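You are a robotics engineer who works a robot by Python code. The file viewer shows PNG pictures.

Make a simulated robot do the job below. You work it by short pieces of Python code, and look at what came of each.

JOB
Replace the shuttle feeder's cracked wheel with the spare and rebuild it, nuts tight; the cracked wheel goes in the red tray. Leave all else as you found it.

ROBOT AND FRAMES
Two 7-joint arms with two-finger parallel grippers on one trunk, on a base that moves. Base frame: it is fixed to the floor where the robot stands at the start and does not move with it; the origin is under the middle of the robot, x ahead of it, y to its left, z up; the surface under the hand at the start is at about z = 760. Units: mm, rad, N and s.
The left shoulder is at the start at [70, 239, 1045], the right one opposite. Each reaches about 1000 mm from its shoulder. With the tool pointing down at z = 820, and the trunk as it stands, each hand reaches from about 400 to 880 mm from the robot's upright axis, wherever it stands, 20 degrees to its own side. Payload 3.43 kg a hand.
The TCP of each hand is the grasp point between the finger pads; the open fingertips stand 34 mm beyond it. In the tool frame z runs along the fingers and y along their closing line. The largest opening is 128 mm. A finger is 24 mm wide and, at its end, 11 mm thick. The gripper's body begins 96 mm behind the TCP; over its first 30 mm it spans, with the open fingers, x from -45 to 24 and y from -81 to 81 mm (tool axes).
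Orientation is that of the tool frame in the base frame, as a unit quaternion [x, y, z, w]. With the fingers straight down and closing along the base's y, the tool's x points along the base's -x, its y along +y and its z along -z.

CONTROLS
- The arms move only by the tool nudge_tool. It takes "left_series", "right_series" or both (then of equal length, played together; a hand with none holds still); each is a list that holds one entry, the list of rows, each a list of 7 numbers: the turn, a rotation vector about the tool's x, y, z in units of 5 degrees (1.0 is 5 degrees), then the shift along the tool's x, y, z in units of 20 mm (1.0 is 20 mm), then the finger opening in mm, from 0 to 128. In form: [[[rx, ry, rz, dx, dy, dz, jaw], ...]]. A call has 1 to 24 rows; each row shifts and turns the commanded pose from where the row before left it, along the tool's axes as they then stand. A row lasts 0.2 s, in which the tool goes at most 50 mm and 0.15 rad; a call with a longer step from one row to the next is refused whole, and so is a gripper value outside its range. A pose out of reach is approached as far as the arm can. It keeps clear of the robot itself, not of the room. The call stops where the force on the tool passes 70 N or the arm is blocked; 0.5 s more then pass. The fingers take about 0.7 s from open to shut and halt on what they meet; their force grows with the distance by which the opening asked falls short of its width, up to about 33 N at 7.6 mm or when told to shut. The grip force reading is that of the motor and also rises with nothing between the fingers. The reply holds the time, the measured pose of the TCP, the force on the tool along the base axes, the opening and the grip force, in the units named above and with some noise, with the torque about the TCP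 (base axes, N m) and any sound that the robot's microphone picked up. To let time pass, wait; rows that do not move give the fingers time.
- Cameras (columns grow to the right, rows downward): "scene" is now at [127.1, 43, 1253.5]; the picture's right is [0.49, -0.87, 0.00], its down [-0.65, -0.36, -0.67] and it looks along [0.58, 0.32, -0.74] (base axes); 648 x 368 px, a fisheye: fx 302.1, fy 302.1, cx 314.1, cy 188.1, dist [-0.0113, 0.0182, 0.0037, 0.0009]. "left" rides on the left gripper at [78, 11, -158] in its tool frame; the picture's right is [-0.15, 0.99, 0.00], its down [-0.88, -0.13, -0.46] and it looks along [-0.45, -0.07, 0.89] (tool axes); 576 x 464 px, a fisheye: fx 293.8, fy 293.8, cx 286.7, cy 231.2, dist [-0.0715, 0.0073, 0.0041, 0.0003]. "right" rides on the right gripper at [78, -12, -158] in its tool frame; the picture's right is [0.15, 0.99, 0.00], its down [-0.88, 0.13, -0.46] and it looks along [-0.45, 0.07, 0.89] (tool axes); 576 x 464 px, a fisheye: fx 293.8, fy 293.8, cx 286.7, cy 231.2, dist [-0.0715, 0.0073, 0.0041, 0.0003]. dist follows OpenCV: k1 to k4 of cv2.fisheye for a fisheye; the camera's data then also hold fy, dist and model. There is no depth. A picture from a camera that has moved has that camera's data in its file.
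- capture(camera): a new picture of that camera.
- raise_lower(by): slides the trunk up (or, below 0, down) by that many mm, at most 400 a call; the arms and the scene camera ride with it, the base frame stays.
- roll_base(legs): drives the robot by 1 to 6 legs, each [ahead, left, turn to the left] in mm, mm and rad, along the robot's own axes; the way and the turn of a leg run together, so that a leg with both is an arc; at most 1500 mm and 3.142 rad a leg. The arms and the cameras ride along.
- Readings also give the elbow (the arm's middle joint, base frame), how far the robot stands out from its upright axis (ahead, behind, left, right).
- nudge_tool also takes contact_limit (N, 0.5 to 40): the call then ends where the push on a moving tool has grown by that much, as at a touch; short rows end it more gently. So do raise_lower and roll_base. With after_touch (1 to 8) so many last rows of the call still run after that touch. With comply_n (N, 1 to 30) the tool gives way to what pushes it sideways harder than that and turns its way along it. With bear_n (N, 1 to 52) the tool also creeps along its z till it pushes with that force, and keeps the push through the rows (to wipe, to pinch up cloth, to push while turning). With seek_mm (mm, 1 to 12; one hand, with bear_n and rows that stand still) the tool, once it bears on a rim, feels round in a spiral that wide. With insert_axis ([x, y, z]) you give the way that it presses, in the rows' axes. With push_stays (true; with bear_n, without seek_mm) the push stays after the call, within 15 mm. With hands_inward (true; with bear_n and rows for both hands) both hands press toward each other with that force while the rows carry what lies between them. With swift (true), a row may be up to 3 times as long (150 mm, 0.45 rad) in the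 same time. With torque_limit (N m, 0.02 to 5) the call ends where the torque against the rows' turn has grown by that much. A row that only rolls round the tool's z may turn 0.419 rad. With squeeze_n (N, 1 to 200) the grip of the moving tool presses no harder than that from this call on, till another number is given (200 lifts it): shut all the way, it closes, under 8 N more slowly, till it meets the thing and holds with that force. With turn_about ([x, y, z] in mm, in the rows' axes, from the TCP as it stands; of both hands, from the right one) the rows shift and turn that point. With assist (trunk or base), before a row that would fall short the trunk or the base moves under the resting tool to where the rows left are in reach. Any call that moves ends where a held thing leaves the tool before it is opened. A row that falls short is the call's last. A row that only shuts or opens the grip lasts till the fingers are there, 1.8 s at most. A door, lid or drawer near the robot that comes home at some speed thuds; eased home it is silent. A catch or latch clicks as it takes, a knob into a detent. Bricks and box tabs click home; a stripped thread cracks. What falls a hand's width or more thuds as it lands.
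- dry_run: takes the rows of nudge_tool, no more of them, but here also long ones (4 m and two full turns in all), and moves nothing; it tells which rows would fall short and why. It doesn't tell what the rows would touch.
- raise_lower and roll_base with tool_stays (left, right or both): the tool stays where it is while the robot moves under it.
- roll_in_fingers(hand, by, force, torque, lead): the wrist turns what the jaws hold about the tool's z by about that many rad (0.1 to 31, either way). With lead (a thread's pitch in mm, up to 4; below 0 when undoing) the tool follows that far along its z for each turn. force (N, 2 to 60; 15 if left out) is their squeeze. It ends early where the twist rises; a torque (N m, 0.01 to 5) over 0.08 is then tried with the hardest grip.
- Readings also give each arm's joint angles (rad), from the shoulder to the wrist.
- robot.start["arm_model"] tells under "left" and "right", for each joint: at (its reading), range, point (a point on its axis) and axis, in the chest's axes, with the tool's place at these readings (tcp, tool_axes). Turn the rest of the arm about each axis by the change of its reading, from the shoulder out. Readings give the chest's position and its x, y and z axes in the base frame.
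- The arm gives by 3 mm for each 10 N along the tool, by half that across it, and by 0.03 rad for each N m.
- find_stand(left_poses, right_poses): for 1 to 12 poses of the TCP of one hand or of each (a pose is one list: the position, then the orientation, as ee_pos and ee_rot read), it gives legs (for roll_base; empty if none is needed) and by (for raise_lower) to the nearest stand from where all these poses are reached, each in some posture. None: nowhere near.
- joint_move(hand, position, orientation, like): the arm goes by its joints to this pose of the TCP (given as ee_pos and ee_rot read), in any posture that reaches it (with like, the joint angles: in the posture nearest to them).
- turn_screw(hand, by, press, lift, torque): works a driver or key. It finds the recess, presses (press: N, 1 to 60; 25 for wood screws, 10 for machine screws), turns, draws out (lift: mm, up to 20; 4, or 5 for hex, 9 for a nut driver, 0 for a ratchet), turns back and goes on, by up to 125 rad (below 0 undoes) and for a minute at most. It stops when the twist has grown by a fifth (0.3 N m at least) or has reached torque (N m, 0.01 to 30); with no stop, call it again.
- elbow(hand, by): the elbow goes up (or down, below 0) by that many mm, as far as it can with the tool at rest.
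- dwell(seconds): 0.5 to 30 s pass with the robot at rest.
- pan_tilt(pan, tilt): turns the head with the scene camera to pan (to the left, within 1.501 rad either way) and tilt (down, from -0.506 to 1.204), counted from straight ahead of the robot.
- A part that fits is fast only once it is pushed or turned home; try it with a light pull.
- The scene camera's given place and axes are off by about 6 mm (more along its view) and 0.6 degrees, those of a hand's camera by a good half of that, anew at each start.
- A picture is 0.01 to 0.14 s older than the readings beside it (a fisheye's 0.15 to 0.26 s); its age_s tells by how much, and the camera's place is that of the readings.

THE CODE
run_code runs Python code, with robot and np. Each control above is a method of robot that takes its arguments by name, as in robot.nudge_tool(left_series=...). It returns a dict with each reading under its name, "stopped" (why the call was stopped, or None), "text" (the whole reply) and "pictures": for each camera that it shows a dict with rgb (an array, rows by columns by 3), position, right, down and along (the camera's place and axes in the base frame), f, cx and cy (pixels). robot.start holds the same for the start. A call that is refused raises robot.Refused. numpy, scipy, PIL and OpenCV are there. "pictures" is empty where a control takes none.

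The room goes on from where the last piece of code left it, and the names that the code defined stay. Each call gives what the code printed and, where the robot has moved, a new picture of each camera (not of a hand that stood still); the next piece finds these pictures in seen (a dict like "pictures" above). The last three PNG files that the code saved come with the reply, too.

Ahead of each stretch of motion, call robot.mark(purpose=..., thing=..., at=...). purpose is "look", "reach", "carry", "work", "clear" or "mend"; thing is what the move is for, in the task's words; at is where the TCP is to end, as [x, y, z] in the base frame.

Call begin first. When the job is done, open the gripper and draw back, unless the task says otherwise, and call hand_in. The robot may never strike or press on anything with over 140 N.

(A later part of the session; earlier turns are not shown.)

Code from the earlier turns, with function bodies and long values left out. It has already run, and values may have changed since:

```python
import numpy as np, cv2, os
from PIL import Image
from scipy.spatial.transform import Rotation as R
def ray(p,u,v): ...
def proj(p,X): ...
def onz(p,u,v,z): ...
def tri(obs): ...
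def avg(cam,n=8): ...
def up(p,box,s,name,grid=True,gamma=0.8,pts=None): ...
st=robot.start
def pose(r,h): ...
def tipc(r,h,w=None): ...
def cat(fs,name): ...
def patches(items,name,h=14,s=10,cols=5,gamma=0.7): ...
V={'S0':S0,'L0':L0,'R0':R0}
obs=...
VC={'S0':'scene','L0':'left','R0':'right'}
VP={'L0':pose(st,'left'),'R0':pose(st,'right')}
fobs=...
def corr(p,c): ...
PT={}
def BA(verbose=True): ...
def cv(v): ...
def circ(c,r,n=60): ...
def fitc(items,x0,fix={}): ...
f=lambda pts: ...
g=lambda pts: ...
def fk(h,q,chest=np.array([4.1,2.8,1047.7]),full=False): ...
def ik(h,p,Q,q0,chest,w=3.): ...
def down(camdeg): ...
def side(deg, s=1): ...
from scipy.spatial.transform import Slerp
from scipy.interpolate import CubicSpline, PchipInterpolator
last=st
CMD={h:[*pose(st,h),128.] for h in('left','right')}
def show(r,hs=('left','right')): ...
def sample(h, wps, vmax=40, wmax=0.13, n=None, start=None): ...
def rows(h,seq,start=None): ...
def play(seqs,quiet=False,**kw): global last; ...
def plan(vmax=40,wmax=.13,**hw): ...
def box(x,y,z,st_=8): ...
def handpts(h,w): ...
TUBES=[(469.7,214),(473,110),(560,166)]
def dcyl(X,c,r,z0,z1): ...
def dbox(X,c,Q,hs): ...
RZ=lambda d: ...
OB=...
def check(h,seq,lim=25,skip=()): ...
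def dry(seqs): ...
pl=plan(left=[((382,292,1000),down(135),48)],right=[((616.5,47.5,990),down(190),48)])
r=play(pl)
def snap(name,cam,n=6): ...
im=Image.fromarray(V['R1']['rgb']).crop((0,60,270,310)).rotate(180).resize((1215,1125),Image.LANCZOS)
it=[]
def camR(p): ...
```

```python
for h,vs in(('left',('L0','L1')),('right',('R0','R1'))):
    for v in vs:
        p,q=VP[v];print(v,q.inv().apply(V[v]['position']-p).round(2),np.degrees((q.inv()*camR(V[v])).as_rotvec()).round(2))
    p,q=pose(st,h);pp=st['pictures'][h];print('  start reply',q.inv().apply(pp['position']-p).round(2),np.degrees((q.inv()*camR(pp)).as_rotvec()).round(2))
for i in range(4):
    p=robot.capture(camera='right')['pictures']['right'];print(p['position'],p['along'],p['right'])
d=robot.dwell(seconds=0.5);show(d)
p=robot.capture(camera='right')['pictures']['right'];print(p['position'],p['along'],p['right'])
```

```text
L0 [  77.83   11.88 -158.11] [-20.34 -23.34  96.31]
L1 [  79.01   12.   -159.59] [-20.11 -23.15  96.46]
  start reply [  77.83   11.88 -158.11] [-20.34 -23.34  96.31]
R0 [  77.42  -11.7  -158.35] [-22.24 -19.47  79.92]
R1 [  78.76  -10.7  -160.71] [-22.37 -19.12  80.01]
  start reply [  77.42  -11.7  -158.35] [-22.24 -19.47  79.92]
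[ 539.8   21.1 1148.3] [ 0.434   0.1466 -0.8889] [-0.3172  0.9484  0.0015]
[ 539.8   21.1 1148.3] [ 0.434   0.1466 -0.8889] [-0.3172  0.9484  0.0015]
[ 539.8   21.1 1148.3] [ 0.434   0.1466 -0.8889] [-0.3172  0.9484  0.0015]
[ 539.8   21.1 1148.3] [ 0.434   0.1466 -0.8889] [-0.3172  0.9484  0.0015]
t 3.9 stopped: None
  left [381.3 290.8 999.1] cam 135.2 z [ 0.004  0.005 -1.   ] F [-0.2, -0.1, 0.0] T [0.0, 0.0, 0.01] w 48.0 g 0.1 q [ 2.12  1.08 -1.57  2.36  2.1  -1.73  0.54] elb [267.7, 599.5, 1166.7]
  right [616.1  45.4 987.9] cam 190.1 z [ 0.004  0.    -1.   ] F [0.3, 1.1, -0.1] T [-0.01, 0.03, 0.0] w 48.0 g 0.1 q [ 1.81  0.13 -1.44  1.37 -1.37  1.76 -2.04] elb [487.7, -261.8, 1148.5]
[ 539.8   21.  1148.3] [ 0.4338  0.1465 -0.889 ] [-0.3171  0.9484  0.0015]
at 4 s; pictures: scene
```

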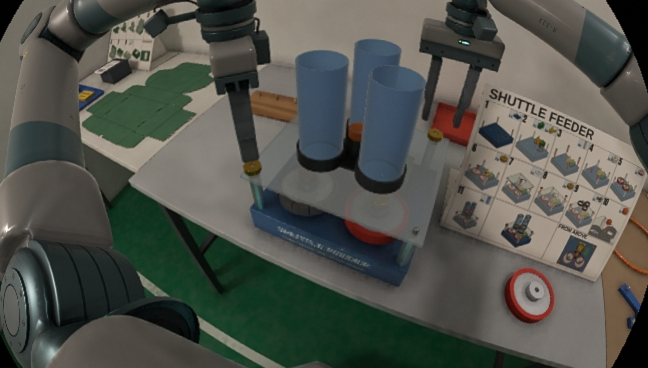

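```python
MOUNT={h:(pose(st,h)[1].inv().apply(st['pictures'][h]['position']-pose(st,h)[0]),pose(st,h)[1].inv()*camR(st['pictures'][h])) for h in('left','right')}
def hp(p,h):
    q=camR(p)*MOUNT[h][1].inv();return p['position']-q.apply(MOUNT[h][0]),q
for v in('L1','R1'):
    VP[v]=hp(V[v],VC[v]);print(v,VP[v][0].round(1),VP[v][1].as_matrix()[:,2].round(4))
obs+=[('bFL','L1',546.5,170.6),('bNL','L1',524.2,133.5),('nutNL','L1',285.6,195.2),('nutFR','R1',284.1,196.8),('spare','R1',113.4,9.6)]
BA()
for v,n in(('L1','nutNL'),('R1','nutFR')):
    print(v,VP[v][1].inv().apply(PT[n]-VP[v][0]).round(1))
it=[]
for v,h in(('L1','left'),('R1','right')):
    for s in(-1,1):
        u,w=proj(cv(v),VP[v][0]+VP[v][1].apply([12,s*24.9,32.7]));it.append(('f'+v,V[v],u,w))
patches(it,'c.png',h=12,s=12,cols=4)
```

```text
L1 [380.2 292.2 999.9] [ 0.0012  0.0084 -1.    ]
R1 [614.   47.  990.1] [ 0.      0.0052 -1.    ]
{'scene': ([2.4, -0.2, 0.1], [0.0, 0.11, 0.68]), 'left': ([0.8, -6.7, 0.8], [0.15, -0.01, 0.34]), 'right': ([2.9, -3.0, 1.9], [-0.02, 0.16, 0.12])} [-1.38  0.83]
bFL [797.1 626.6 767.2] sd [2.7 2.7 3. ] [('S0', [-0.7, 0.1]), ('R0', [0.1, -0.1]), ('L1', [0.2, 0.6])]
bNL [678.6 614.4 767.3] sd [2.1 1.9 3. ] [('S0', [-0.0, 0.4]), ('L0', [0.2, 0.0]), ('R0', [-0.1, 0.1]), ('L1', [-0.2, 0.1])]
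baseNLb [365.2 306.5 767.7] sd [1.2 1.1 2.5] [('S0', [0.4, 0.3]), ('L0', [0.4, -0.1])]
baseNLt [365.5 307.4 825.4] sd [1.  1.  2.4] [('S0', [-0.1, 0.1]), ('L0', [-0.0, 0.1])]
nutFR [616.1  47.9 925.8] sd [0.7 0.5 1.9] [('S0', [0.1, -0.3]), ('R0', [0.7, -0.7]), ('R1', [-0.9, 0.4])]
nutNL [381.2 293.3 925.9] sd [0.6 0.7 1.9] [('S0', [0.0, 0.1]), ('L0', [0.5, -0.7]), ('L1', [0.0, 0.6])]
peg1 [771.  585.6 770. ] sd [2.5 2.  3.1] [('S0', [0.2, -0.1]), ('R0', [0.2, 0.3]), ('L0', [-0.1, -0.4])]
spare [ 460.2 -251.1  796. ] sd [1.3 2.  2.9] [('S0', [-0.2, -0.0]), ('L0', [-0.3, -0.2]), ('R0', [0.4, -0.7]), ('R1', [-0.6, 0.8])]
standFL [736.1 -15.6 760.5] sd [2.3 1.4 4.1] [('S0', [0.4, 0.0]), ('R0', [0.2, -0.0])]
studFL [607.4 286.9 919.5] sd [0.9 1.  1.9] [('L0', [0.3, 0.3]), ('R0', [-0.2, -0.3])]
studNR [391.   25.9 919.4] sd [1.3 1.3 2. ] [('S0', [-0.2, 0.1]), ('L0', [-0.4, 0.3])]
tabNL [309.5 691.4 767.2] sd [1.4 2.  2.7] [('S0', [-0.2, -0.8]), ('L0', [-0.3, -0.2])]
fing [ 0.1 -0.   0.1  0.2  0.4 -0.1 -0.4  0.1 -0.5  0.   0.2 -0.  -0.1 -0.5
 -0.1 -0.1  0.1  0.2  0.6 -0.2  0.   0.1]
L1 [-0.2  1.  74. ]
R1 [-2.2  0.1 64.3]
at 4 s; pictures: c.png
```

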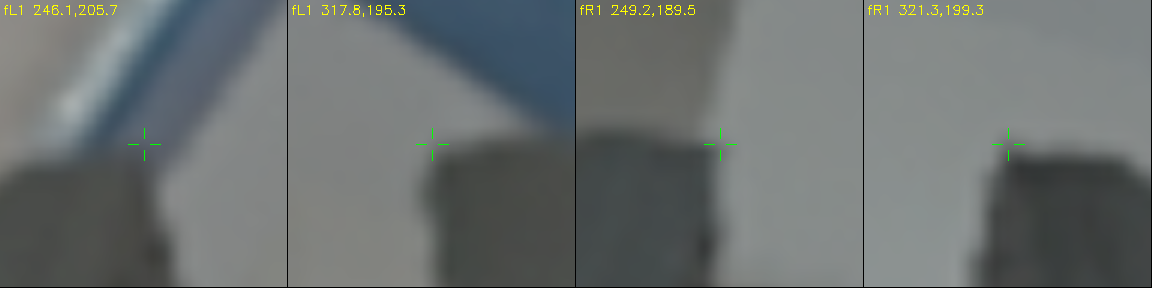

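```python
def withpose(p,h,P_,Q_):
    q=dict(p);q['position']=P_+Q_.apply(MOUNT[h][0]);q['right'],q['down'],q['along']=(Q_*MOUNT[h][1]).as_matrix().T;return q
RAW={v:V[v] for v in V}
fobs+=[('L1',None,48,12,-1,246.2,206.6),('L1',None,48,12,1,317.3,196.3),('R1',None,48,12,-1,248.9,189.8),('R1',None,48,12,1,320.3,200.1)]
def setmode(mode):
    global fobs
    for v in('L1','R1'):
        h=VC[v]
        if mode=='tcp': VP[v]=pose(d,h);V[v]=withpose(RAW[v],h,*VP[v])
        else: V[v]=RAW[v];VP[v]=hp(V[v],h)
    fobs=[(o[0],VP[o[0]] if o[0] in('L1','R1') else o[1],*o[2:]) for o in fobs]
for m in('cam','tcp'):
    setmode(m);print(m);BA()
    for v,n in(('L1','nutNL'),('R1','nutFR')): print(v,VP[v][1].inv().apply(PT[n]-VP[v][0]).round(1))
for h in('left','right'):
    t_,R_=fk(h,d[h+'_joint angles'],np.zeros(3));A=np.array(d['chest axes']).T;print(h,A@t_+d['chest position'],(A@R_)[:,2].round(4))
    t_,R_=fk(h,st[h+'_joint angles'],np.zeros(3));A=np.array(st['chest axes']).T;print(h,'start',A@t_+st['chest position'],(A@R_)[:,2].round(4))
```

```text
cam
{'scene': ([2.1, -0.3, 0.2], [-0.01, 0.12, 0.68]), 'left': ([0.9, -7.0, 0.8], [0.12, -0.02, 0.34]), 'right': ([3.2, -3.2, 1.8], [-0.03, 0.13, 0.11])} [-1.39  0.77]
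bFL [797.1 626.7 767. ] sd [2.7 2.7 2.9] [('S0', [-0.7, 0.2]), ('R0', [0.1, -0.1]), ('L1', [0.2, 0.6])]
bNL [678.6 614.4 767.1] sd [2.  1.9 2.9] [('S0', [-0.0, 0.4]), ('L0', [0.2, 0.0]), ('R0', [-0.1, 0.1]), ('L1', [-0.2, 0.1])]
baseNLb [365.1 306.6 767.8] sd [1.1 1.1 2.5] [('S0', [0.4, 0.3]), ('L0', [0.4, -0.1])]
baseNLt [365.3 307.5 825.4] sd [1.  1.  2.3] [('S0', [-0.1, 0.1]), ('L0', [-0.0, 0.1])]
nutFR [616.   48.  925.7] sd [0.6 0.5 1.9] [('S0', [0.1, -0.3]), ('R0', [0.6, -0.7]), ('R1', [-0.9, 0.4])]
nutNL [381.1 293.5 925.9] sd [0.6 0.6 1.9] [('S0', [-0.0, 0.1]), ('L0', [0.6, -0.6]), ('L1', [0.0, 0.6])]
peg1 [771.  585.6 769.9] sd [2.4 2.  3.1] [('S0', [0.2, -0.1]), ('R0', [0.2, 0.3]), ('L0', [-0.1, -0.4])]
spare [ 460. -251.  796.] sd [1.2 2.  2.8] [('S0', [-0.2, -0.0]), ('L0', [-0.3, -0.2]), ('R0', [0.4, -0.7]), ('R1', [-0.6, 0.8])]
standFL [736.1 -15.6 760.4] sd [2.3 1.4 4.1] [('S0', [0.4, 0.0]), ('R0', [0.2, -0.0])]
studFL [607.3 286.9 919.6] sd [0.9 1.  1.8] [('L0', [0.3, 0.3]), ('R0', [-0.2, -0.3])]
studNR [390.8  26.  919.4] sd [1.3 1.3 1.9] [('S0', [-0.2, 0.1]), ('L0', [-0.3, 0.3])]
tabNL [309.5 691.3 767.2] sd [1.4 2.  2.6] [('S0', [-0.2, -0.8]), ('L0', [-0.3, -0.2])]
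fing [-0.   0.1 -0.   0.4  0.1  0.1 -0.7  0.2 -0.5  0.3  0.2  0.2 -0.2 -0.2
 -0.2  0.2  0.1  0.2  0.6 -0.3  0.1  0.1 -0.  -0.6  0.2 -0.6  0.2 -0.1
  0.5 -0.6]
L1 [-0.  1. 74.]
R1 [-2.1  0.3 64.3]
tcp
{'scene': ([4.6, -0.3, -0.3], [-0.07, -0.03, 0.59]), 'left': ([0.9, -6.7, 0.7], [0.22, -0.02, 0.19]), 'right': ([3.1, -3.0, 2.0], [0.01, 0.17, 0.0])} [-1.35  0.78]
bFL [795.7 626.1 766.8] sd [2.7 2.7 2.9] [('S0', [-0.6, 0.1]), ('R0', [0.0, -0.2]), ('L1', [0.3, 0.5])]
bNL [677.5 614.  766.9] sd [2.  1.9 2.9] [('S0', [-0.0, 0.3]), ('L0', [-0.1, 0.1]), ('R0', [-0.2, 0.1]), ('L1', [0.1, -0.2])]
baseNLb [365.1 305.7 766.9] sd [1.1 1.1 2.5] [('S0', [0.3, 0.3]), ('L0', [0.3, -0.0])]
baseNLt [365.4 306.7 824.5] sd [1.  1.  2.3] [('S0', [-0.2, 0.1]), ('L0', [-0.0, 0.2])]
nutFR [617.   47.  924.9] sd [0.6 0.4 1.9] [('S0', [0.1, -0.2]), ('R0', [-0.6, 0.2]), ('R1', [0.7, -0.2])]
nutNL [381.8 292.3 925.2] sd [0.6 0.6 1.8] [('S0', [0.3, 0.0]), ('L0', [0.3, -0.1]), ('L1', [-0.1, 0.0])]
peg1 [770.2 586.1 769.2] sd [2.4 2.  3.1] [('S0', [0.1, -0.1]), ('R0', [0.1, 0.3]), ('L0', [-0.2, -0.4])]
spare [ 462.  -252.9  795.2] sd [1.2 2.  2.7] [('S0', [-0.1, -0.1]), ('L0', [-0.1, -0.2]), ('R0', [-0.0, 0.3]), ('R1', [0.0, -0.2])]
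standFL [736.3 -15.6 760. ] sd [2.3 1.4 4. ] [('S0', [0.3, 0.0]), ('R0', [0.2, -0.0])]
studFL [607.1 287.1 919.2] sd [0.8 0.9 1.8] [('L0', [0.2, 0.1]), ('R0', [-0.2, -0.1])]
studNR [391.7  24.5 919.1] sd [1.2 1.3 1.9] [('S0', [-0.2, 0.1]), ('L0', [-0.4, 0.3])]
tabNL [308.3 691.3 766.3] sd [1.4 2.  2.6] [('S0', [-0.3, -0.8]), ('L0', [-0.3, -0.1])]
fing [-0.1 -0.1 -0.1  0.2  0.1  0.2 -0.7  0.3 -0.4  0.1  0.3  0.1 -0.2  0.1
 -0.2  0.5  0.   0.1  0.5 -0.3 -0.1  0.   0.1 -0.7  0.3 -0.5  0.2 -0.2
  0.5 -0.6]
L1 [ 0.6  0.9 73.9]
R1 [-0.9  1.4 63. ]
left [377.54193396 289.09755937 997.50945652] [ 0.0084  0.0087 -1.    ]
left start [ 408.36631444  437.71304177 1055.20471813] [ 0.0023  0.0017 -1.    ]
right [611.84916915  44.45553636 986.936041  ] [ 0.0058  0.0027 -1.    ]
right start [665.61683586  86.25580297 982.67408878] [ 3.5e-03  4.0e-04 -1.0e+00]
at 4 s; pictures: none, as the robot has not moved
```

```python
p,q=VP['L1']
pts=[p+q.apply(x) for x in[(78,11,-158),(24,-70,-96),(-24,-70,-96),(24,-70,-146),(-24,-70,-146),(-45,0,-120),(-45,0,-150),(12,-35,34),(-12,-35,34)]]
up(cv('S1'),(130,0,290,180),6,'a1.png',pts=np.array(pts))
p,q=VP['R1']
pts=[p+q.apply(x) for x in[(78,-12,-158),(24,-70,-96),(24,70,-96),(24,-70,-146),(24,70,-146),(24,-60,-96),(24,60,-96)]]
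up(cv('S1'),(400,0,540,180),6,'a2.png',pts=np.array(pts))
cat(['a1.png','a2.png'],'a.png')
c=PT['nutNL']
up(cv('S0'),(232,152,282,202),20,'b.png',pts=np.vstack([circ(c,14.7,30),circ(c-[0,0,10],14.7,30)]))
S=cv('S1');print([ (lambda X:(VP['L1'][1].inv().apply(X-VP['L1'][0])).round())(S['position']+ray(S,u,v)*((VP['L1'][0]+VP['L1'][1].apply([0,0,0])-S['position'])@VP['L1'][1].apply([0,1,0]))/(ray(S,u,v)@VP['L1'][1].apply([0,1,0]))) for u,v in[(154,37),(144,25),(161,9),(168,24)]])
```

```text
[array([  87.,   -0., -161.]), array([  95.,   -0., -179.]), array([  71.,   -0., -192.]), array([  67.,    0., -172.])]
at 4 s; pictures: a.png, b.png
```

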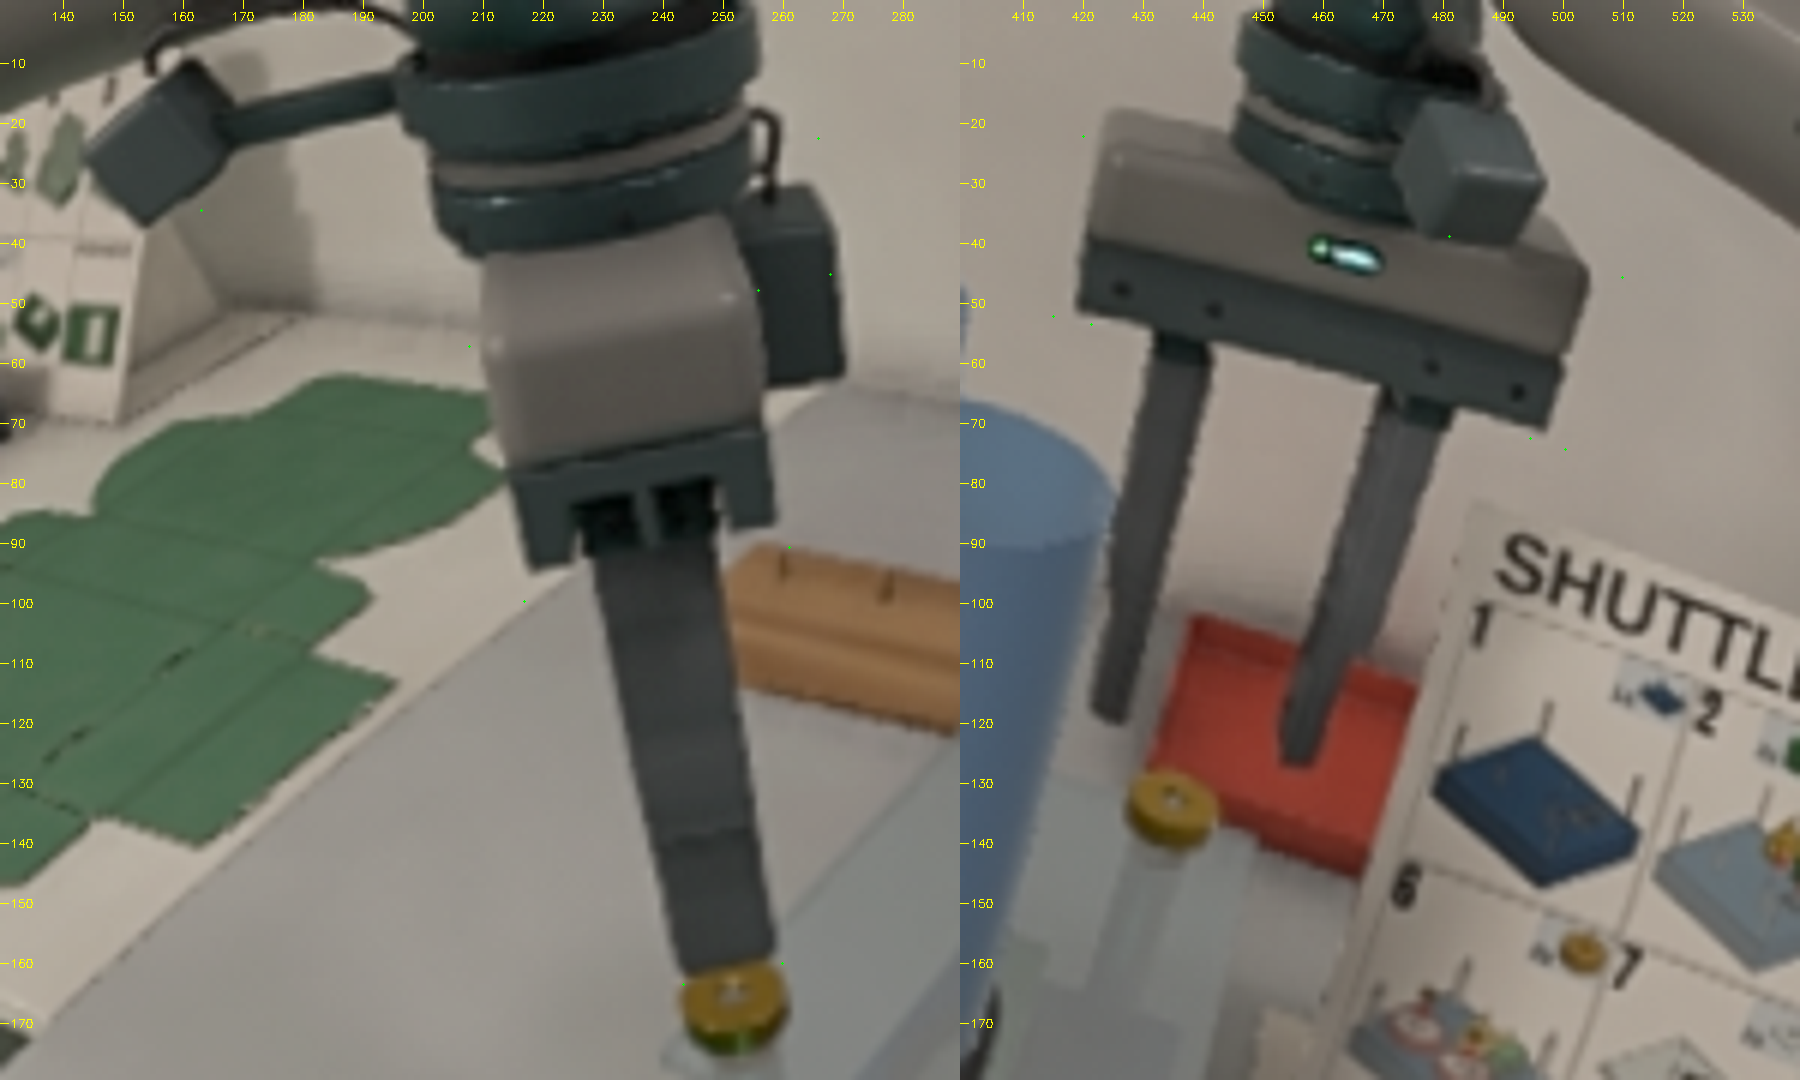

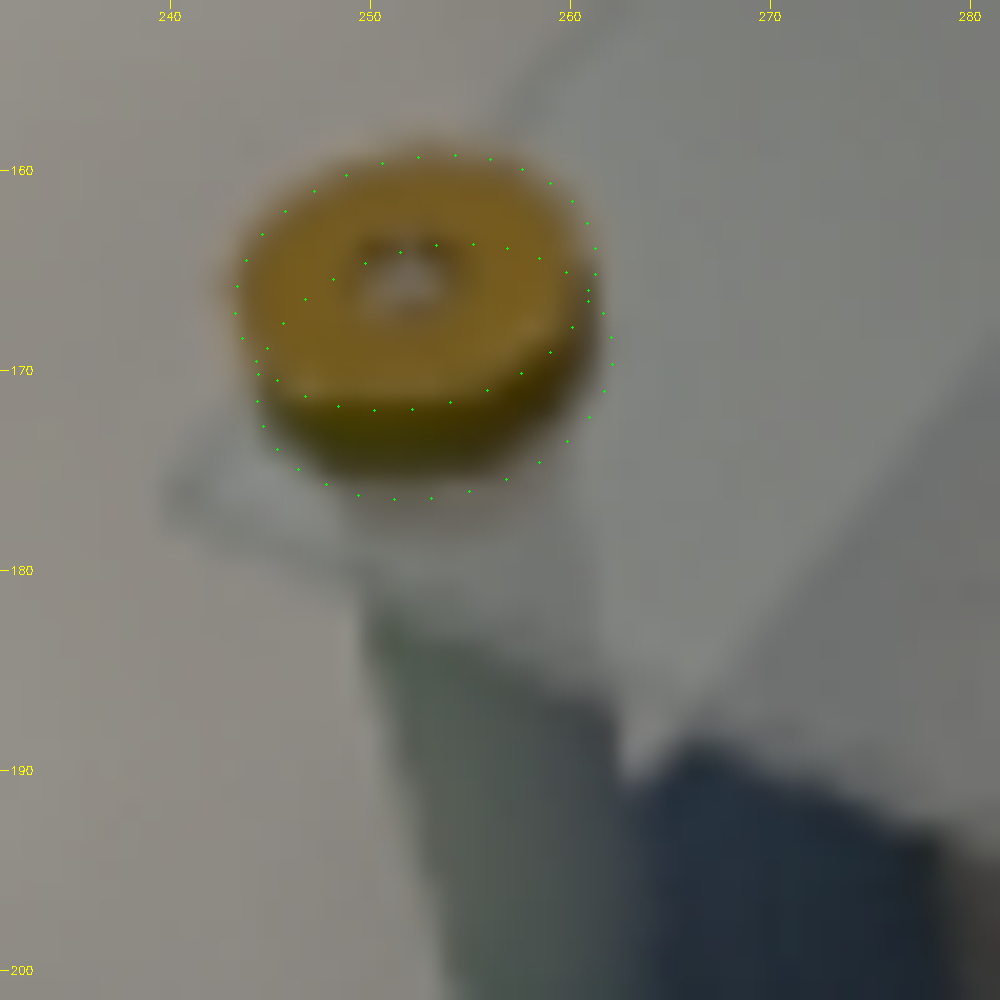

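```python
def handpts(h,w):
    s=1 if h=='left' else -1
    yb=max(64,w/2+17)
    return {'fing':np.vstack([box((-12,12),(k*w/2,k*(w/2+11)),(0,34),6) for k in(-1,1)]+[box((-12,12),(k*w/2,k*(w/2+17)),(-96,0)) for k in(-1,1)]),
            'body':np.vstack([box((-24,24),(-yb,yb),(-146,-96)),box((-45,-24),(-20,20),(-146,-105))]),'cam':box((62,100),(s*11-16,s*11+16),(-195,-156)),'wrist':box((-35,35),(-35,35),(-280,-146),12)}
def sync(*hs,r=None):
    for h in hs: CMD[h]=[*pose(r or last,h),CMD[h][2]]
last=d;sync('left','right')
NL=np.array([381.7,292.5,925.2]);FR=np.array([617.2,46.7,924.9])
pl=plan(vmax=14,left=[((NL[0],NL[1],970),down(97),44),((NL[0],NL[1],951.5),down(95),42)],right=[((FR[0],FR[1],968),down(152),44),((FR[0],FR[1],951.3),down(150),42)])
for h in pl: check(h,pl[h])
robot.mark(purpose='reach',thing='the two deck nuts',at=[381.7,292.5,951.5])
r=play(pl,contact_limit=8)
def snap(name,cam,n=5):
    p=avg(cam,n);VC[name]=cam;RAW[name]=p
    if cam!='scene': VP[name]=pose(last,cam);p=withpose(p,cam,*VP[name])
    V[name]=p;return p
snap('L2','left');snap('R2','right')
for v,c,f_ in(('L2',NL,'a1.png'),('R2',FR,'a2.png')):
    up(cv(v),(235,165,335,265),8,f_,pts=np.vstack([circ(c,14.7,30),c]))
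cat(['a1.png','a2.png'],'a.png')
```

```text
left 9 rows; near: {('fing', 'deck'): (6.5, 8)}
right 9 rows; near: {('fing', 'deck'): (6.3, 8)}
t 6.9 stopped: None
  left [381.9 292.7 951.6] cam 95.0 z [-0.004 -0.002 -1.   ] F [0.5, 0.6, 0.2] T [0.0, 0.03, 0.0] w 42.9 g 0.1 q [ 1.96  1.11 -1.52  2.42  1.98 -1.7  -0.14] elb [272.3, 610.3, 1133.9]
  right [616.7  46.9 952.7] cam 149.9 z [ 0.001  0.002 -1.   ] F [0.2, -0.5, 0.3] T [0.0, -0.02, 0.02] w 42.0 g 0.0 q [ 1.78  0.14 -1.51  1.41 -1.38  1.69 -1.33] elb [486.3, -267.9, 1137.2]
  extra {"left joints allow a turn about the tool's z of": [2.967, -3.142], "right joints allow a turn about the tool's z of": [4.887, -1.571]}
at 7 s; pictures: scene, right, left, a.png
```

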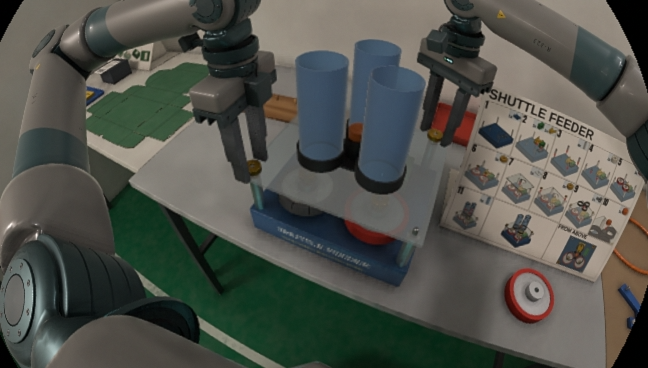

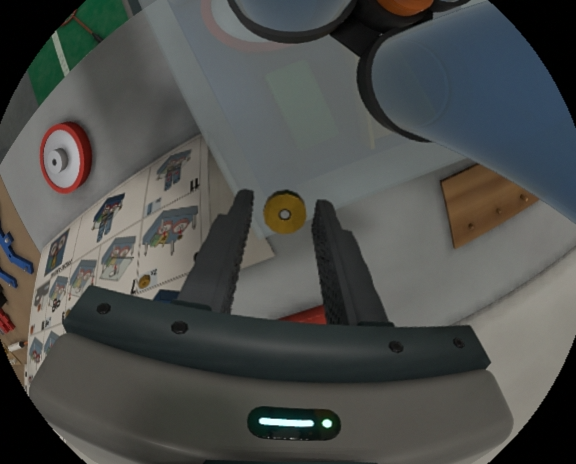

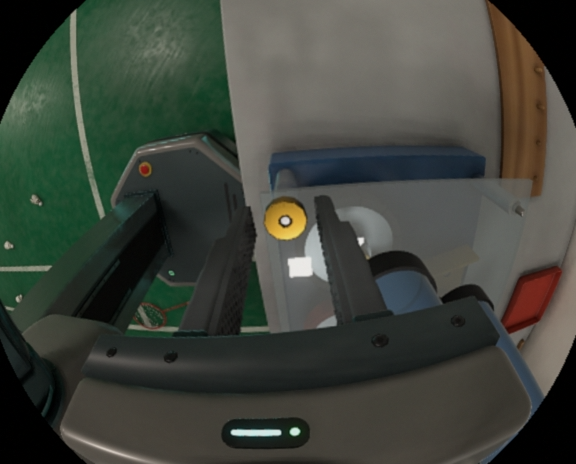

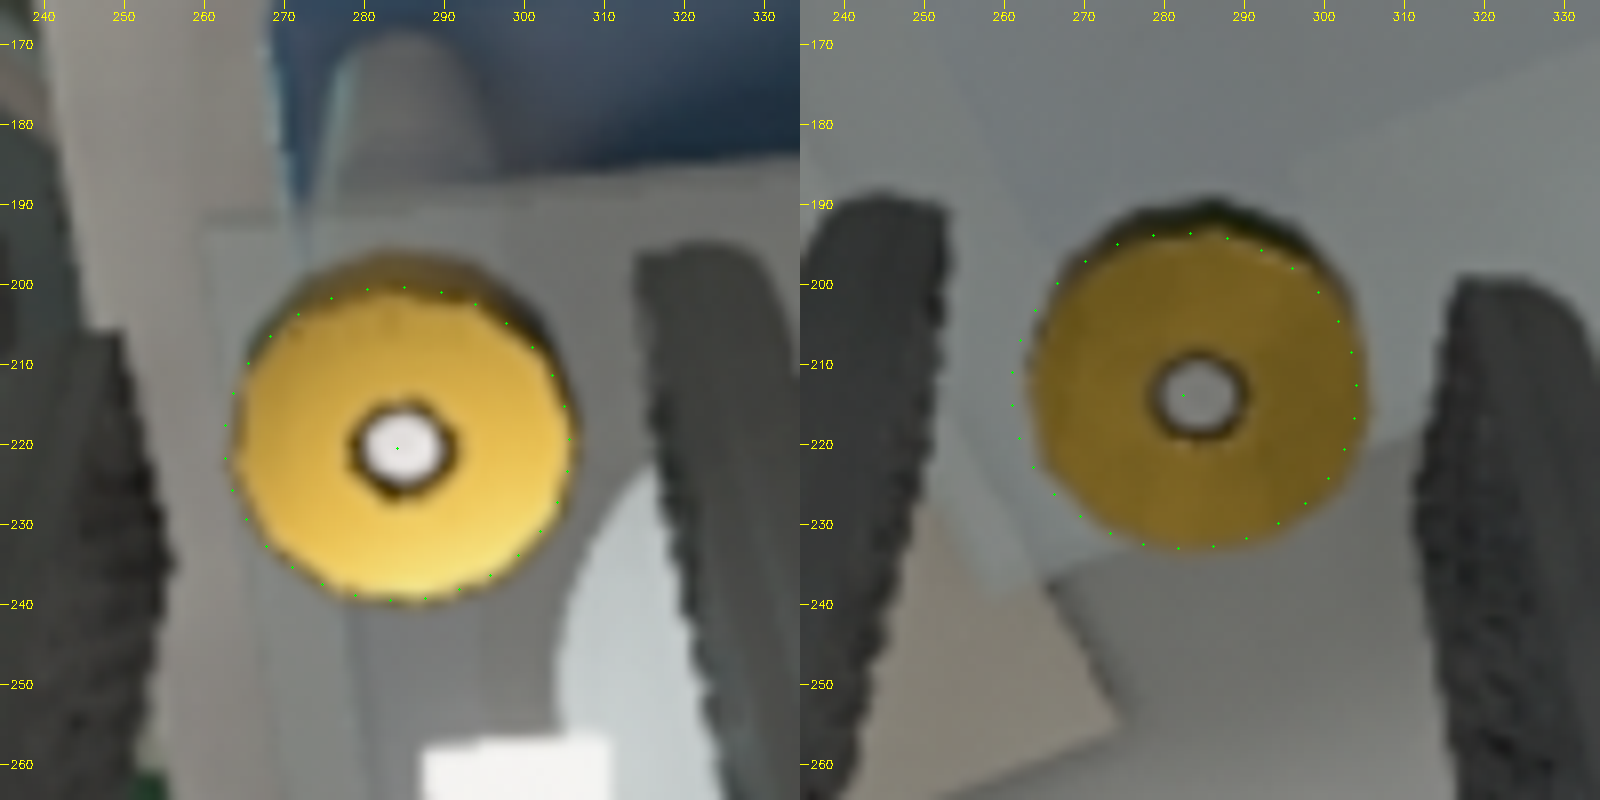

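```python
obs+=[('nutNL','L2',284.9,220.5),('nutFR','R2',284.3,213.9)]
BA(False)
def intool(v,X): return VP[v][1].inv().apply(X-VP[v][0]).round(2)
for v,n in(('L2','nutNL'),('R2','nutFR')):
    u,w=[(o[2],o[3]) for o in obs if o[0]==n and o[1]==v][0]
    X=onz(cv(v),u,w,PT[n][2]);print(n,PT[n].round(1),X.round(1),intool(v,X))
XR=onz(cv('R2'),284.3,213.9,PT['nutFR'][2]);XL=onz(cv('L2'),284.9,220.5,PT['nutNL'][2])
sync('right')
robot.mark(purpose='work',thing='far deck nut',at=[XR[0],XR[1],951.5])
P_=np.array([XR[0],XR[1],951.5])
r=play({'right':[(P_,down(150),36),(P_,down(150),0),(P_,down(150),0),(P_,down(150),0)]})
r=play({'right':[(P_,down(152),0),(P_,down(154),0)]})
```

```text
nutNL [382.1 292.2 924.7] [382.2 292.2 924.7] [-0.47  0.36 26.86]
nutFR [617.5  47.3 924.5] [617.9  47.7 924.5] [-0.62  1.21 28.19]
t 8.0 stopped: None
  right [616.6  46.6 951.1] cam 150.0 z [-0.001 -0.002 -1.   ] F [-1.2, 0.1, 2.3] T [0.02, 0.05, 0.01] w 28.3 g 33.3 q [ 1.78  0.14 -1.51  1.4  -1.38  1.69 -1.33] elb [490.1, -269.6, 1137.4]
  extra {"right joints allow a turn about the tool's z of": [4.887, -1.571]}
t 9.0 stopped: None
  right [616.8  46.6 951. ] cam 154.0 z [-0.003 -0.003 -1.   ] F [-0.9, -1.9, 1.8] T [-0.01, 0.0, -0.01] w 27.4 g 33.4 q [ 1.78  0.13 -1.5   1.4  -1.38  1.7  -1.4 ] elb [483.8, -262.7, 1138.2]
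  extra {"right joints allow a turn about the tool's z of": [4.887, -1.571]}
at 9 s; pictures: scene, right
```

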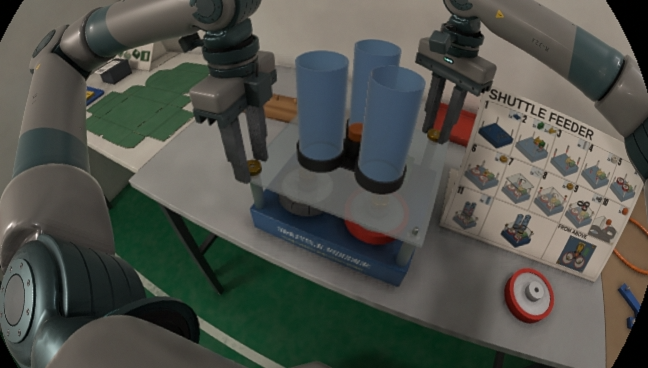

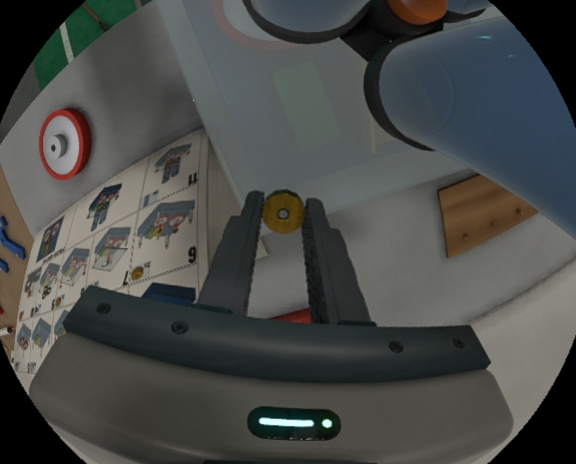

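```python
for a in (160,170):
    r=play({'right':[(P_,down(a),0)]})
    if abs(r['right_wrist_torque'][2])>0.8: break
```

```text
t 9.8 stopped: None
  right [616.7  46.6 950.9] cam 159.7 z [-0.005 -0.005 -1.   ] F [-1.9, -1.9, 2.2] T [0.02, -0.01, -0.08] w 27.2 g 33.0 q [ 1.78  0.13 -1.5   1.4  -1.38  1.71 -1.5 ] elb [489.3, -261.7, 1134.0]
  extra {"right joints allow a turn about the tool's z of": [5.061, -1.396]}
t 10.5 stopped: None
  right [616.7  46.6 951. ] cam 169.8 z [-0.007 -0.005 -1.   ] F [-4.6, -4.4, 1.4] T [0.02, 0.0, -0.06] w 27.1 g 32.6 q [ 1.77  0.13 -1.49  1.39 -1.39  1.72 -1.68] elb [493.2, -261.1, 1132.5]
  extra {"right joints allow a turn about the tool's z of": [5.236, -1.222]}
at 11 s; pictures: scene, right
```

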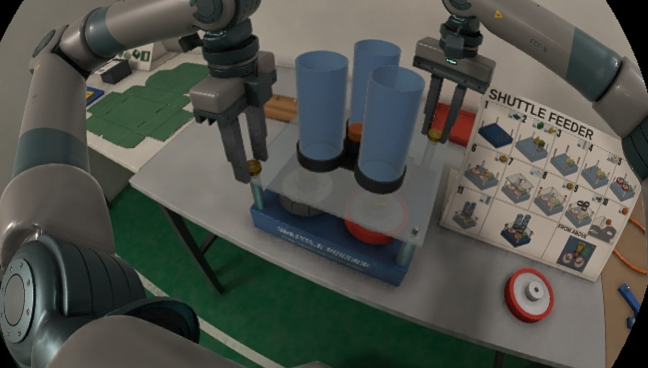

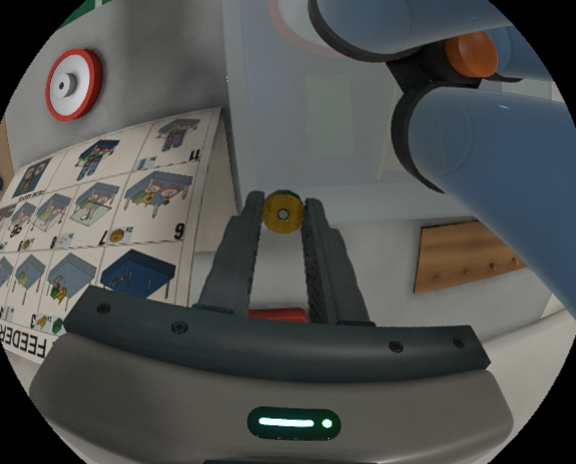

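```python
P_=P_+[-0.7,-0.7,0.2]
r=play({'right':[(P_,down(a),0) for a in(188,210,228,236)]})
snap('R3','right',3)
r=robot.roll_in_fingers(hand='right',by=-6.28,force=20,lead=-1.5);last=r
show(r,('right',));print(r['text'][:400])
snap('R4','right',3);snap('S4','scene',4)
up(cv('R3'),(235,165,335,265),8,'a1.png');up(cv('R4'),(235,165,335,265),8,'a2.png');cat(['a1.png','a2.png'],'a.png')
up(cv('S0'),(410,105,470,165),12,'a1.png');up(cv('S4'),(410,105,470,165),12,'a2.png');cat(['a1.png','a2.png'],'b.png')
```

```text
t 12.0 stopped: None
  right [616.9  46.1 951.2] cam 235.8 z [-0.002 -0.01  -1.   ] F [0.8, -3.2, 3.9] T [-0.23, -0.12, -0.05] w 27.1 g 33.2 q [ 1.74  0.13 -1.44  1.4  -1.43  1.75 -2.82] elb [492.1, -262.0, 1122.0]
  extra {"right joints allow a turn about the tool's z of": [6.283, -0.175]}
t 52.7 stopped: None
  right [617.8  47.3 953.5] cam 55.3 z [-0.007  0.001 -1.   ] F [-0.1, 0.0, -0.3] T [-0.03, -0.03, -0.01] w 42.2 g 0.0 q [ 1.8   0.14 -1.52  1.39 -1.35  1.68  0.31] elb [485.0, -264.9, 1140.3]
  extra {'fingers rolled': -6.283, 'strokes': 4}
t: 52.7
left_ee_pos: [381.8, 292.7, 951.6]
left_ee_rot: [0.675, 0.737, -0.002, -0.001]
left_ft_force: [0.2, 0.6, 0.1]
left_mean force: [-0.01, 0.03, 0.21]
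left_wrist_torque: [0.0, 0.0, -0.03]
left_gripper_width: 42.9
left_finger_force: 0.0
left_joint angles: [1.962, 1.108, -1.522, 2.417, 1.988, -1.698, -0.143]
left_elbow: [273.9, 609.8, 1129.4]
right_ee_pos: [617.8, 47.3, 953.5]
right_ee_rot: [0.8
at 53 s; pictures: scene, right, a.png, b.png
```

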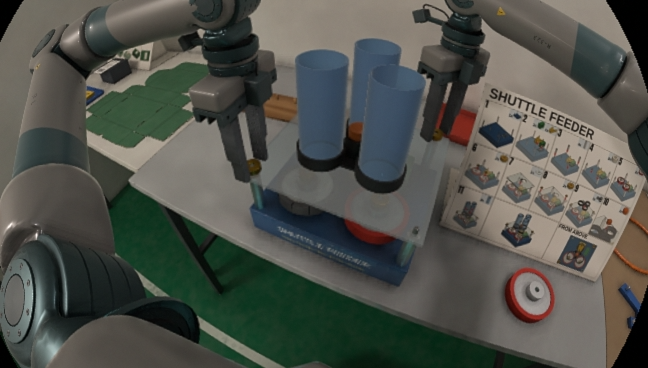

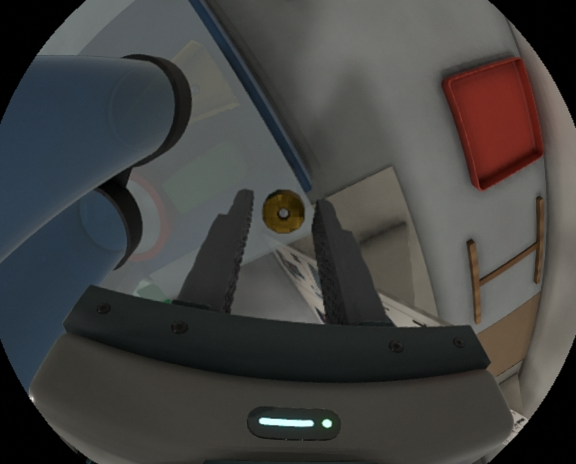

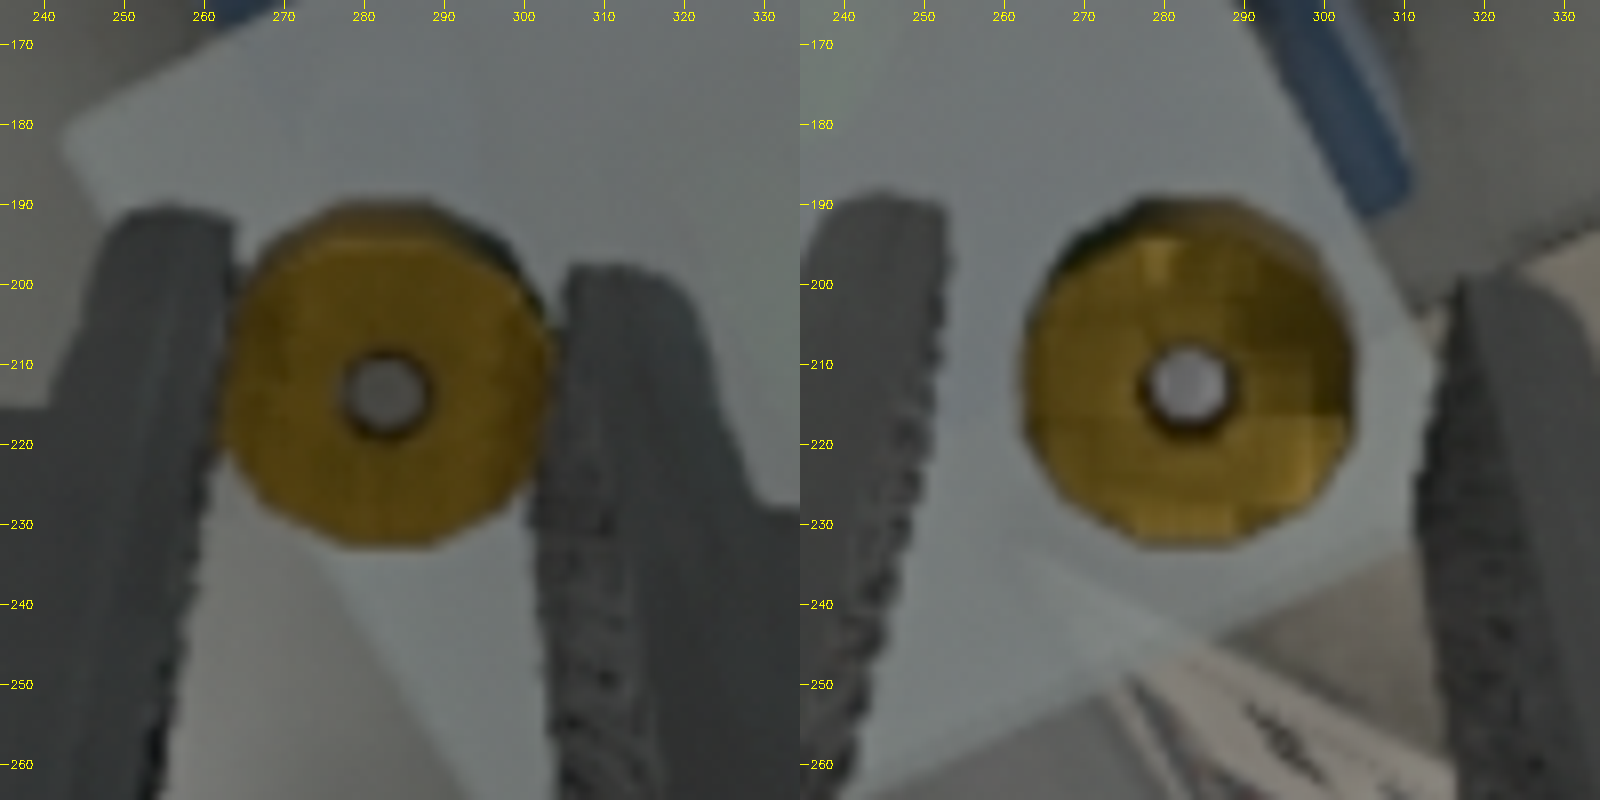

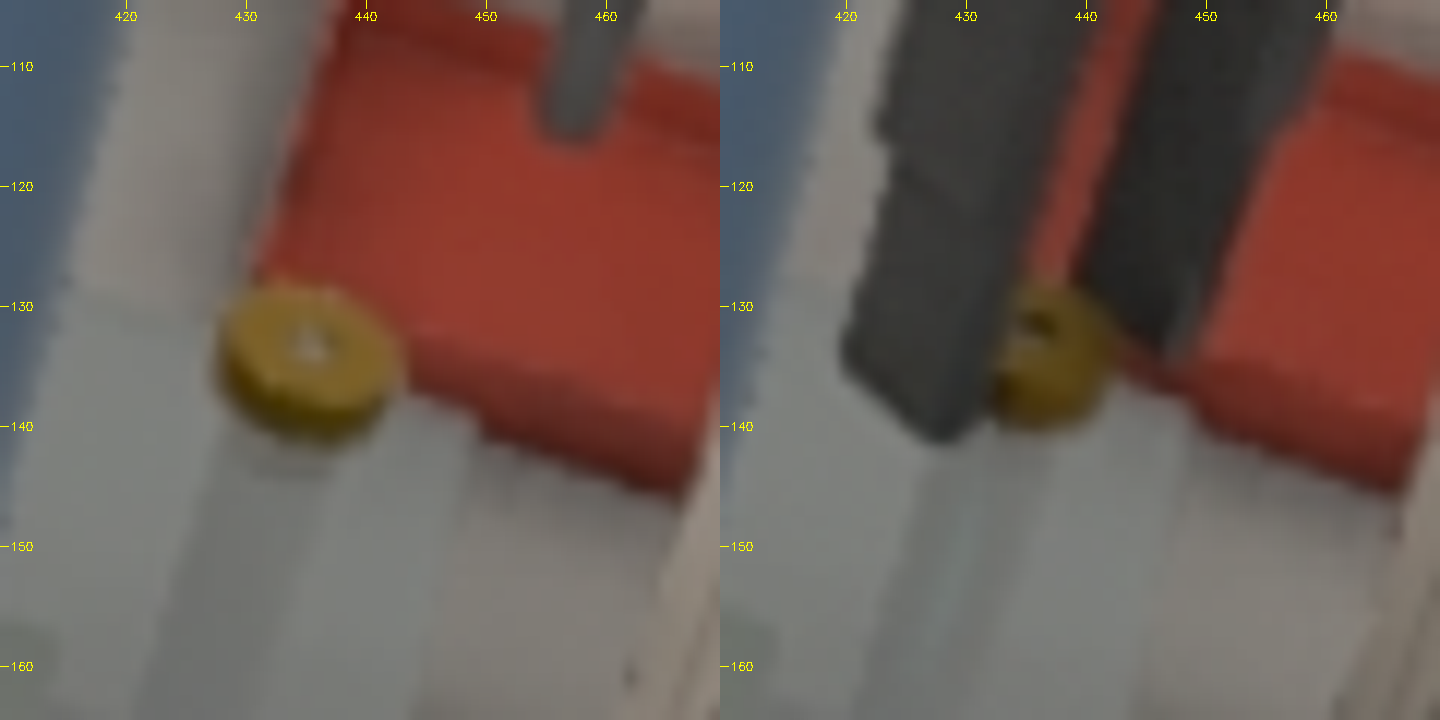

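```python
sync('right')
try: print(robot.dry_run(right_series=[[[0,0,-4.5,0,0,-0.01,42]]*2])['text'])
except robot.Refused as e: print('refused',e)
def camdeg(q): M=q.as_matrix();return np.degrees(np.arctan2(M[1,0],M[0,0]))%360
def rollseq(p,q,deg,jaw,n=8):   # deg>0: counter-clockwise from above
    return [(p,q*R.from_rotvec([0,0,-np.radians(deg)*(i+1)/n]),jaw) for i in range(n)]
TURN={'left':0,'right':446};PITCH=1.5;PULL=1.5
pulled={'left':False,'right':False}
def undo_seq(h,back,fwd):
    p,q,j=CMD[h];s=[]
    if back:
        s.append((p,q,40))
        s+=rollseq(p,q,-back,40);q=s[-1][1]
        if pulled[h]: p=p-[0,0,PULL];s.append((p,q,33))
    s.append((p,q,0))
    s+=rollseq(p,q,fwd,0);q=s[-1][1]
    p=p+[0,0,PULL+PITCH*fwd/360];s+=[(p,q,0)]*3
    pulled[h]=True;TURN[h]+=fwd
    return s
def brief(r,hs):
    print('t',r['t'],r['stopped'],*[f"| {h} {TURN[h]} {r[h+'_ee_pos']} F{r.get(h+'_mean force',r[h+'_ft_force'])} T{r[h+'_wrist_torque']} w{r[h+'_gripper_width']}" for h in hs])
robot.mark(purpose='work',thing='undo both deck nuts',at=[382,292,953])
r=play({'left':undo_seq('left',0,150),'right':undo_seq('right',0,180)},quiet=True);brief(r,('left','right'))
r=play({'left':undo_seq('left',180,180),'right':undo_seq('right',180,180)},quiet=True);brief(r,('left','right'))
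show(r)
```

```text
every row is in reach
t 55.5 None | left 150 [382.0, 292.0, 951.5] F[2.84, 0.17, -3.4] T[-0.14, -0.23, -0.02] w29.1 | right 626 [617.8, 47.0, 954.0] F[-3.05, 1.04, -0.1] T[-0.09, 0.12, -0.01] w26.9
t 61.3 None | left 330 [382.3, 293.2, 953.2] F[-0.82, -2.77, -1.86] T[-0.19, -0.18, -0.01] w29.1 | right 806 [618.3, 46.6, 954.8] F[0.36, 2.83, 0.18] T[0.09, -0.07, -0.04] w26.9
t 61.3 stopped: None
  left [382.3 293.2 953.2] cam 244.9 z [-0.003 -0.007 -1.   ] F [-1.1, -1.8, -3.2] T [-0.19, -0.18, -0.01] w 29.1 g 32.9 q [ 2.19  1.1  -1.78  2.41  2.01 -1.59  2.42] elb [258.8, 606.8, 1166.8]
  right [618.3  46.6 954.8] cam 235.4 z [-0.006  0.003 -1.   ] F [0.8, 2.3, 0.5] T [0.09, -0.07, -0.04] w 26.9 g 33.0 q [ 1.74  0.13 -1.41  1.39 -1.44  1.77 -2.82] elb [493.5, -262.1, 1118.1]
  extra {"left joints allow a turn about the tool's z of": [5.585, -0.524], "right joints allow a turn about the tool's z of": [6.283, -0.175]}
at 61 s; pictures: scene, right, left
```

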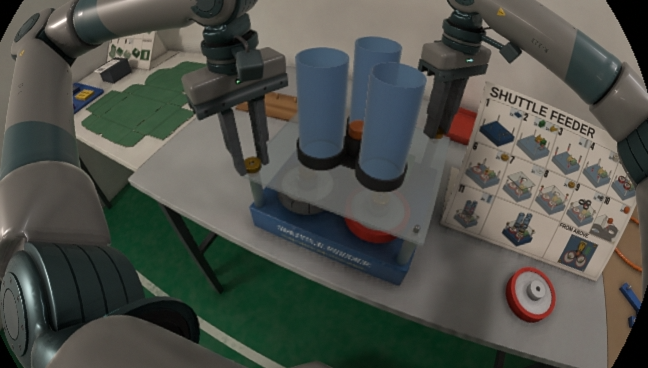

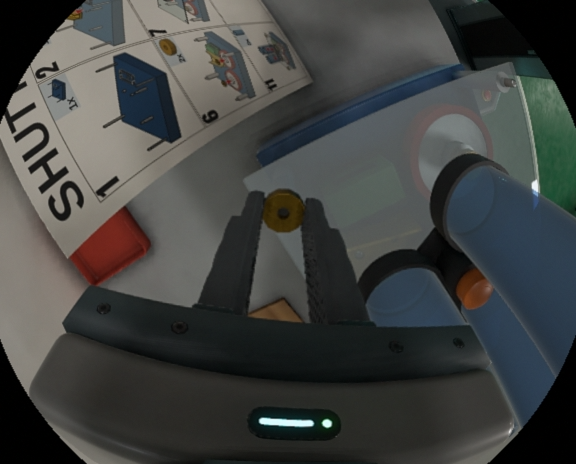

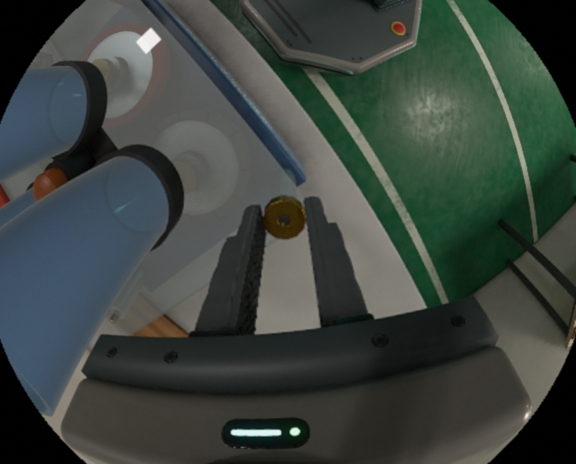

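```python
s={}
for h,dz in(('left',1),('right',2)):
    p,q,j=CMD[h];s[h]=[(p+[0,0,dz],q,0)]*3
r=play(s,quiet=True);brief(r,('left','right'));print(r['chest position'],CMD['left'][0],CMD['right'][0])
snap('R5','right',3);snap('L5','left',3);snap('S5','scene',3)
up(cv('L5'),(235,165,335,265),8,'a1.png',gamma=.6);up(cv('R5'),(235,165,335,265),8,'a2.png',gamma=.6);cat(['a1.png','a2.png'],'a.png')
c=PT['nutNL'];up(cv('S5'),(225,135,285,195),12,'a1.png',pts=np.vstack([circ(c,14.7,30),c]))
c=PT['nutFR'];up(cv('S5'),(410,105,470,165),12,'a2.png',pts=np.vstack([circ(c,14.7,30),c]));cat(['a1.png','a2.png'],'b.png')
```

```text
t 62.0 None | left 330 [382.2, 293.2, 953.2] F[1.39, -3.8, -5.86] T[-0.17, -0.19, 0.01] w29.1 | right 806 [618.4, 46.7, 954.9] F[-0.64, 3.16, -3.87] T[0.09, -0.08, 0.0] w26.9
[4.0, 1.4, 1044.0] [381.7   292.5   955.375] [617.8  47.3 958.5]
at 62 s; pictures: scene, a.png, b.png
```

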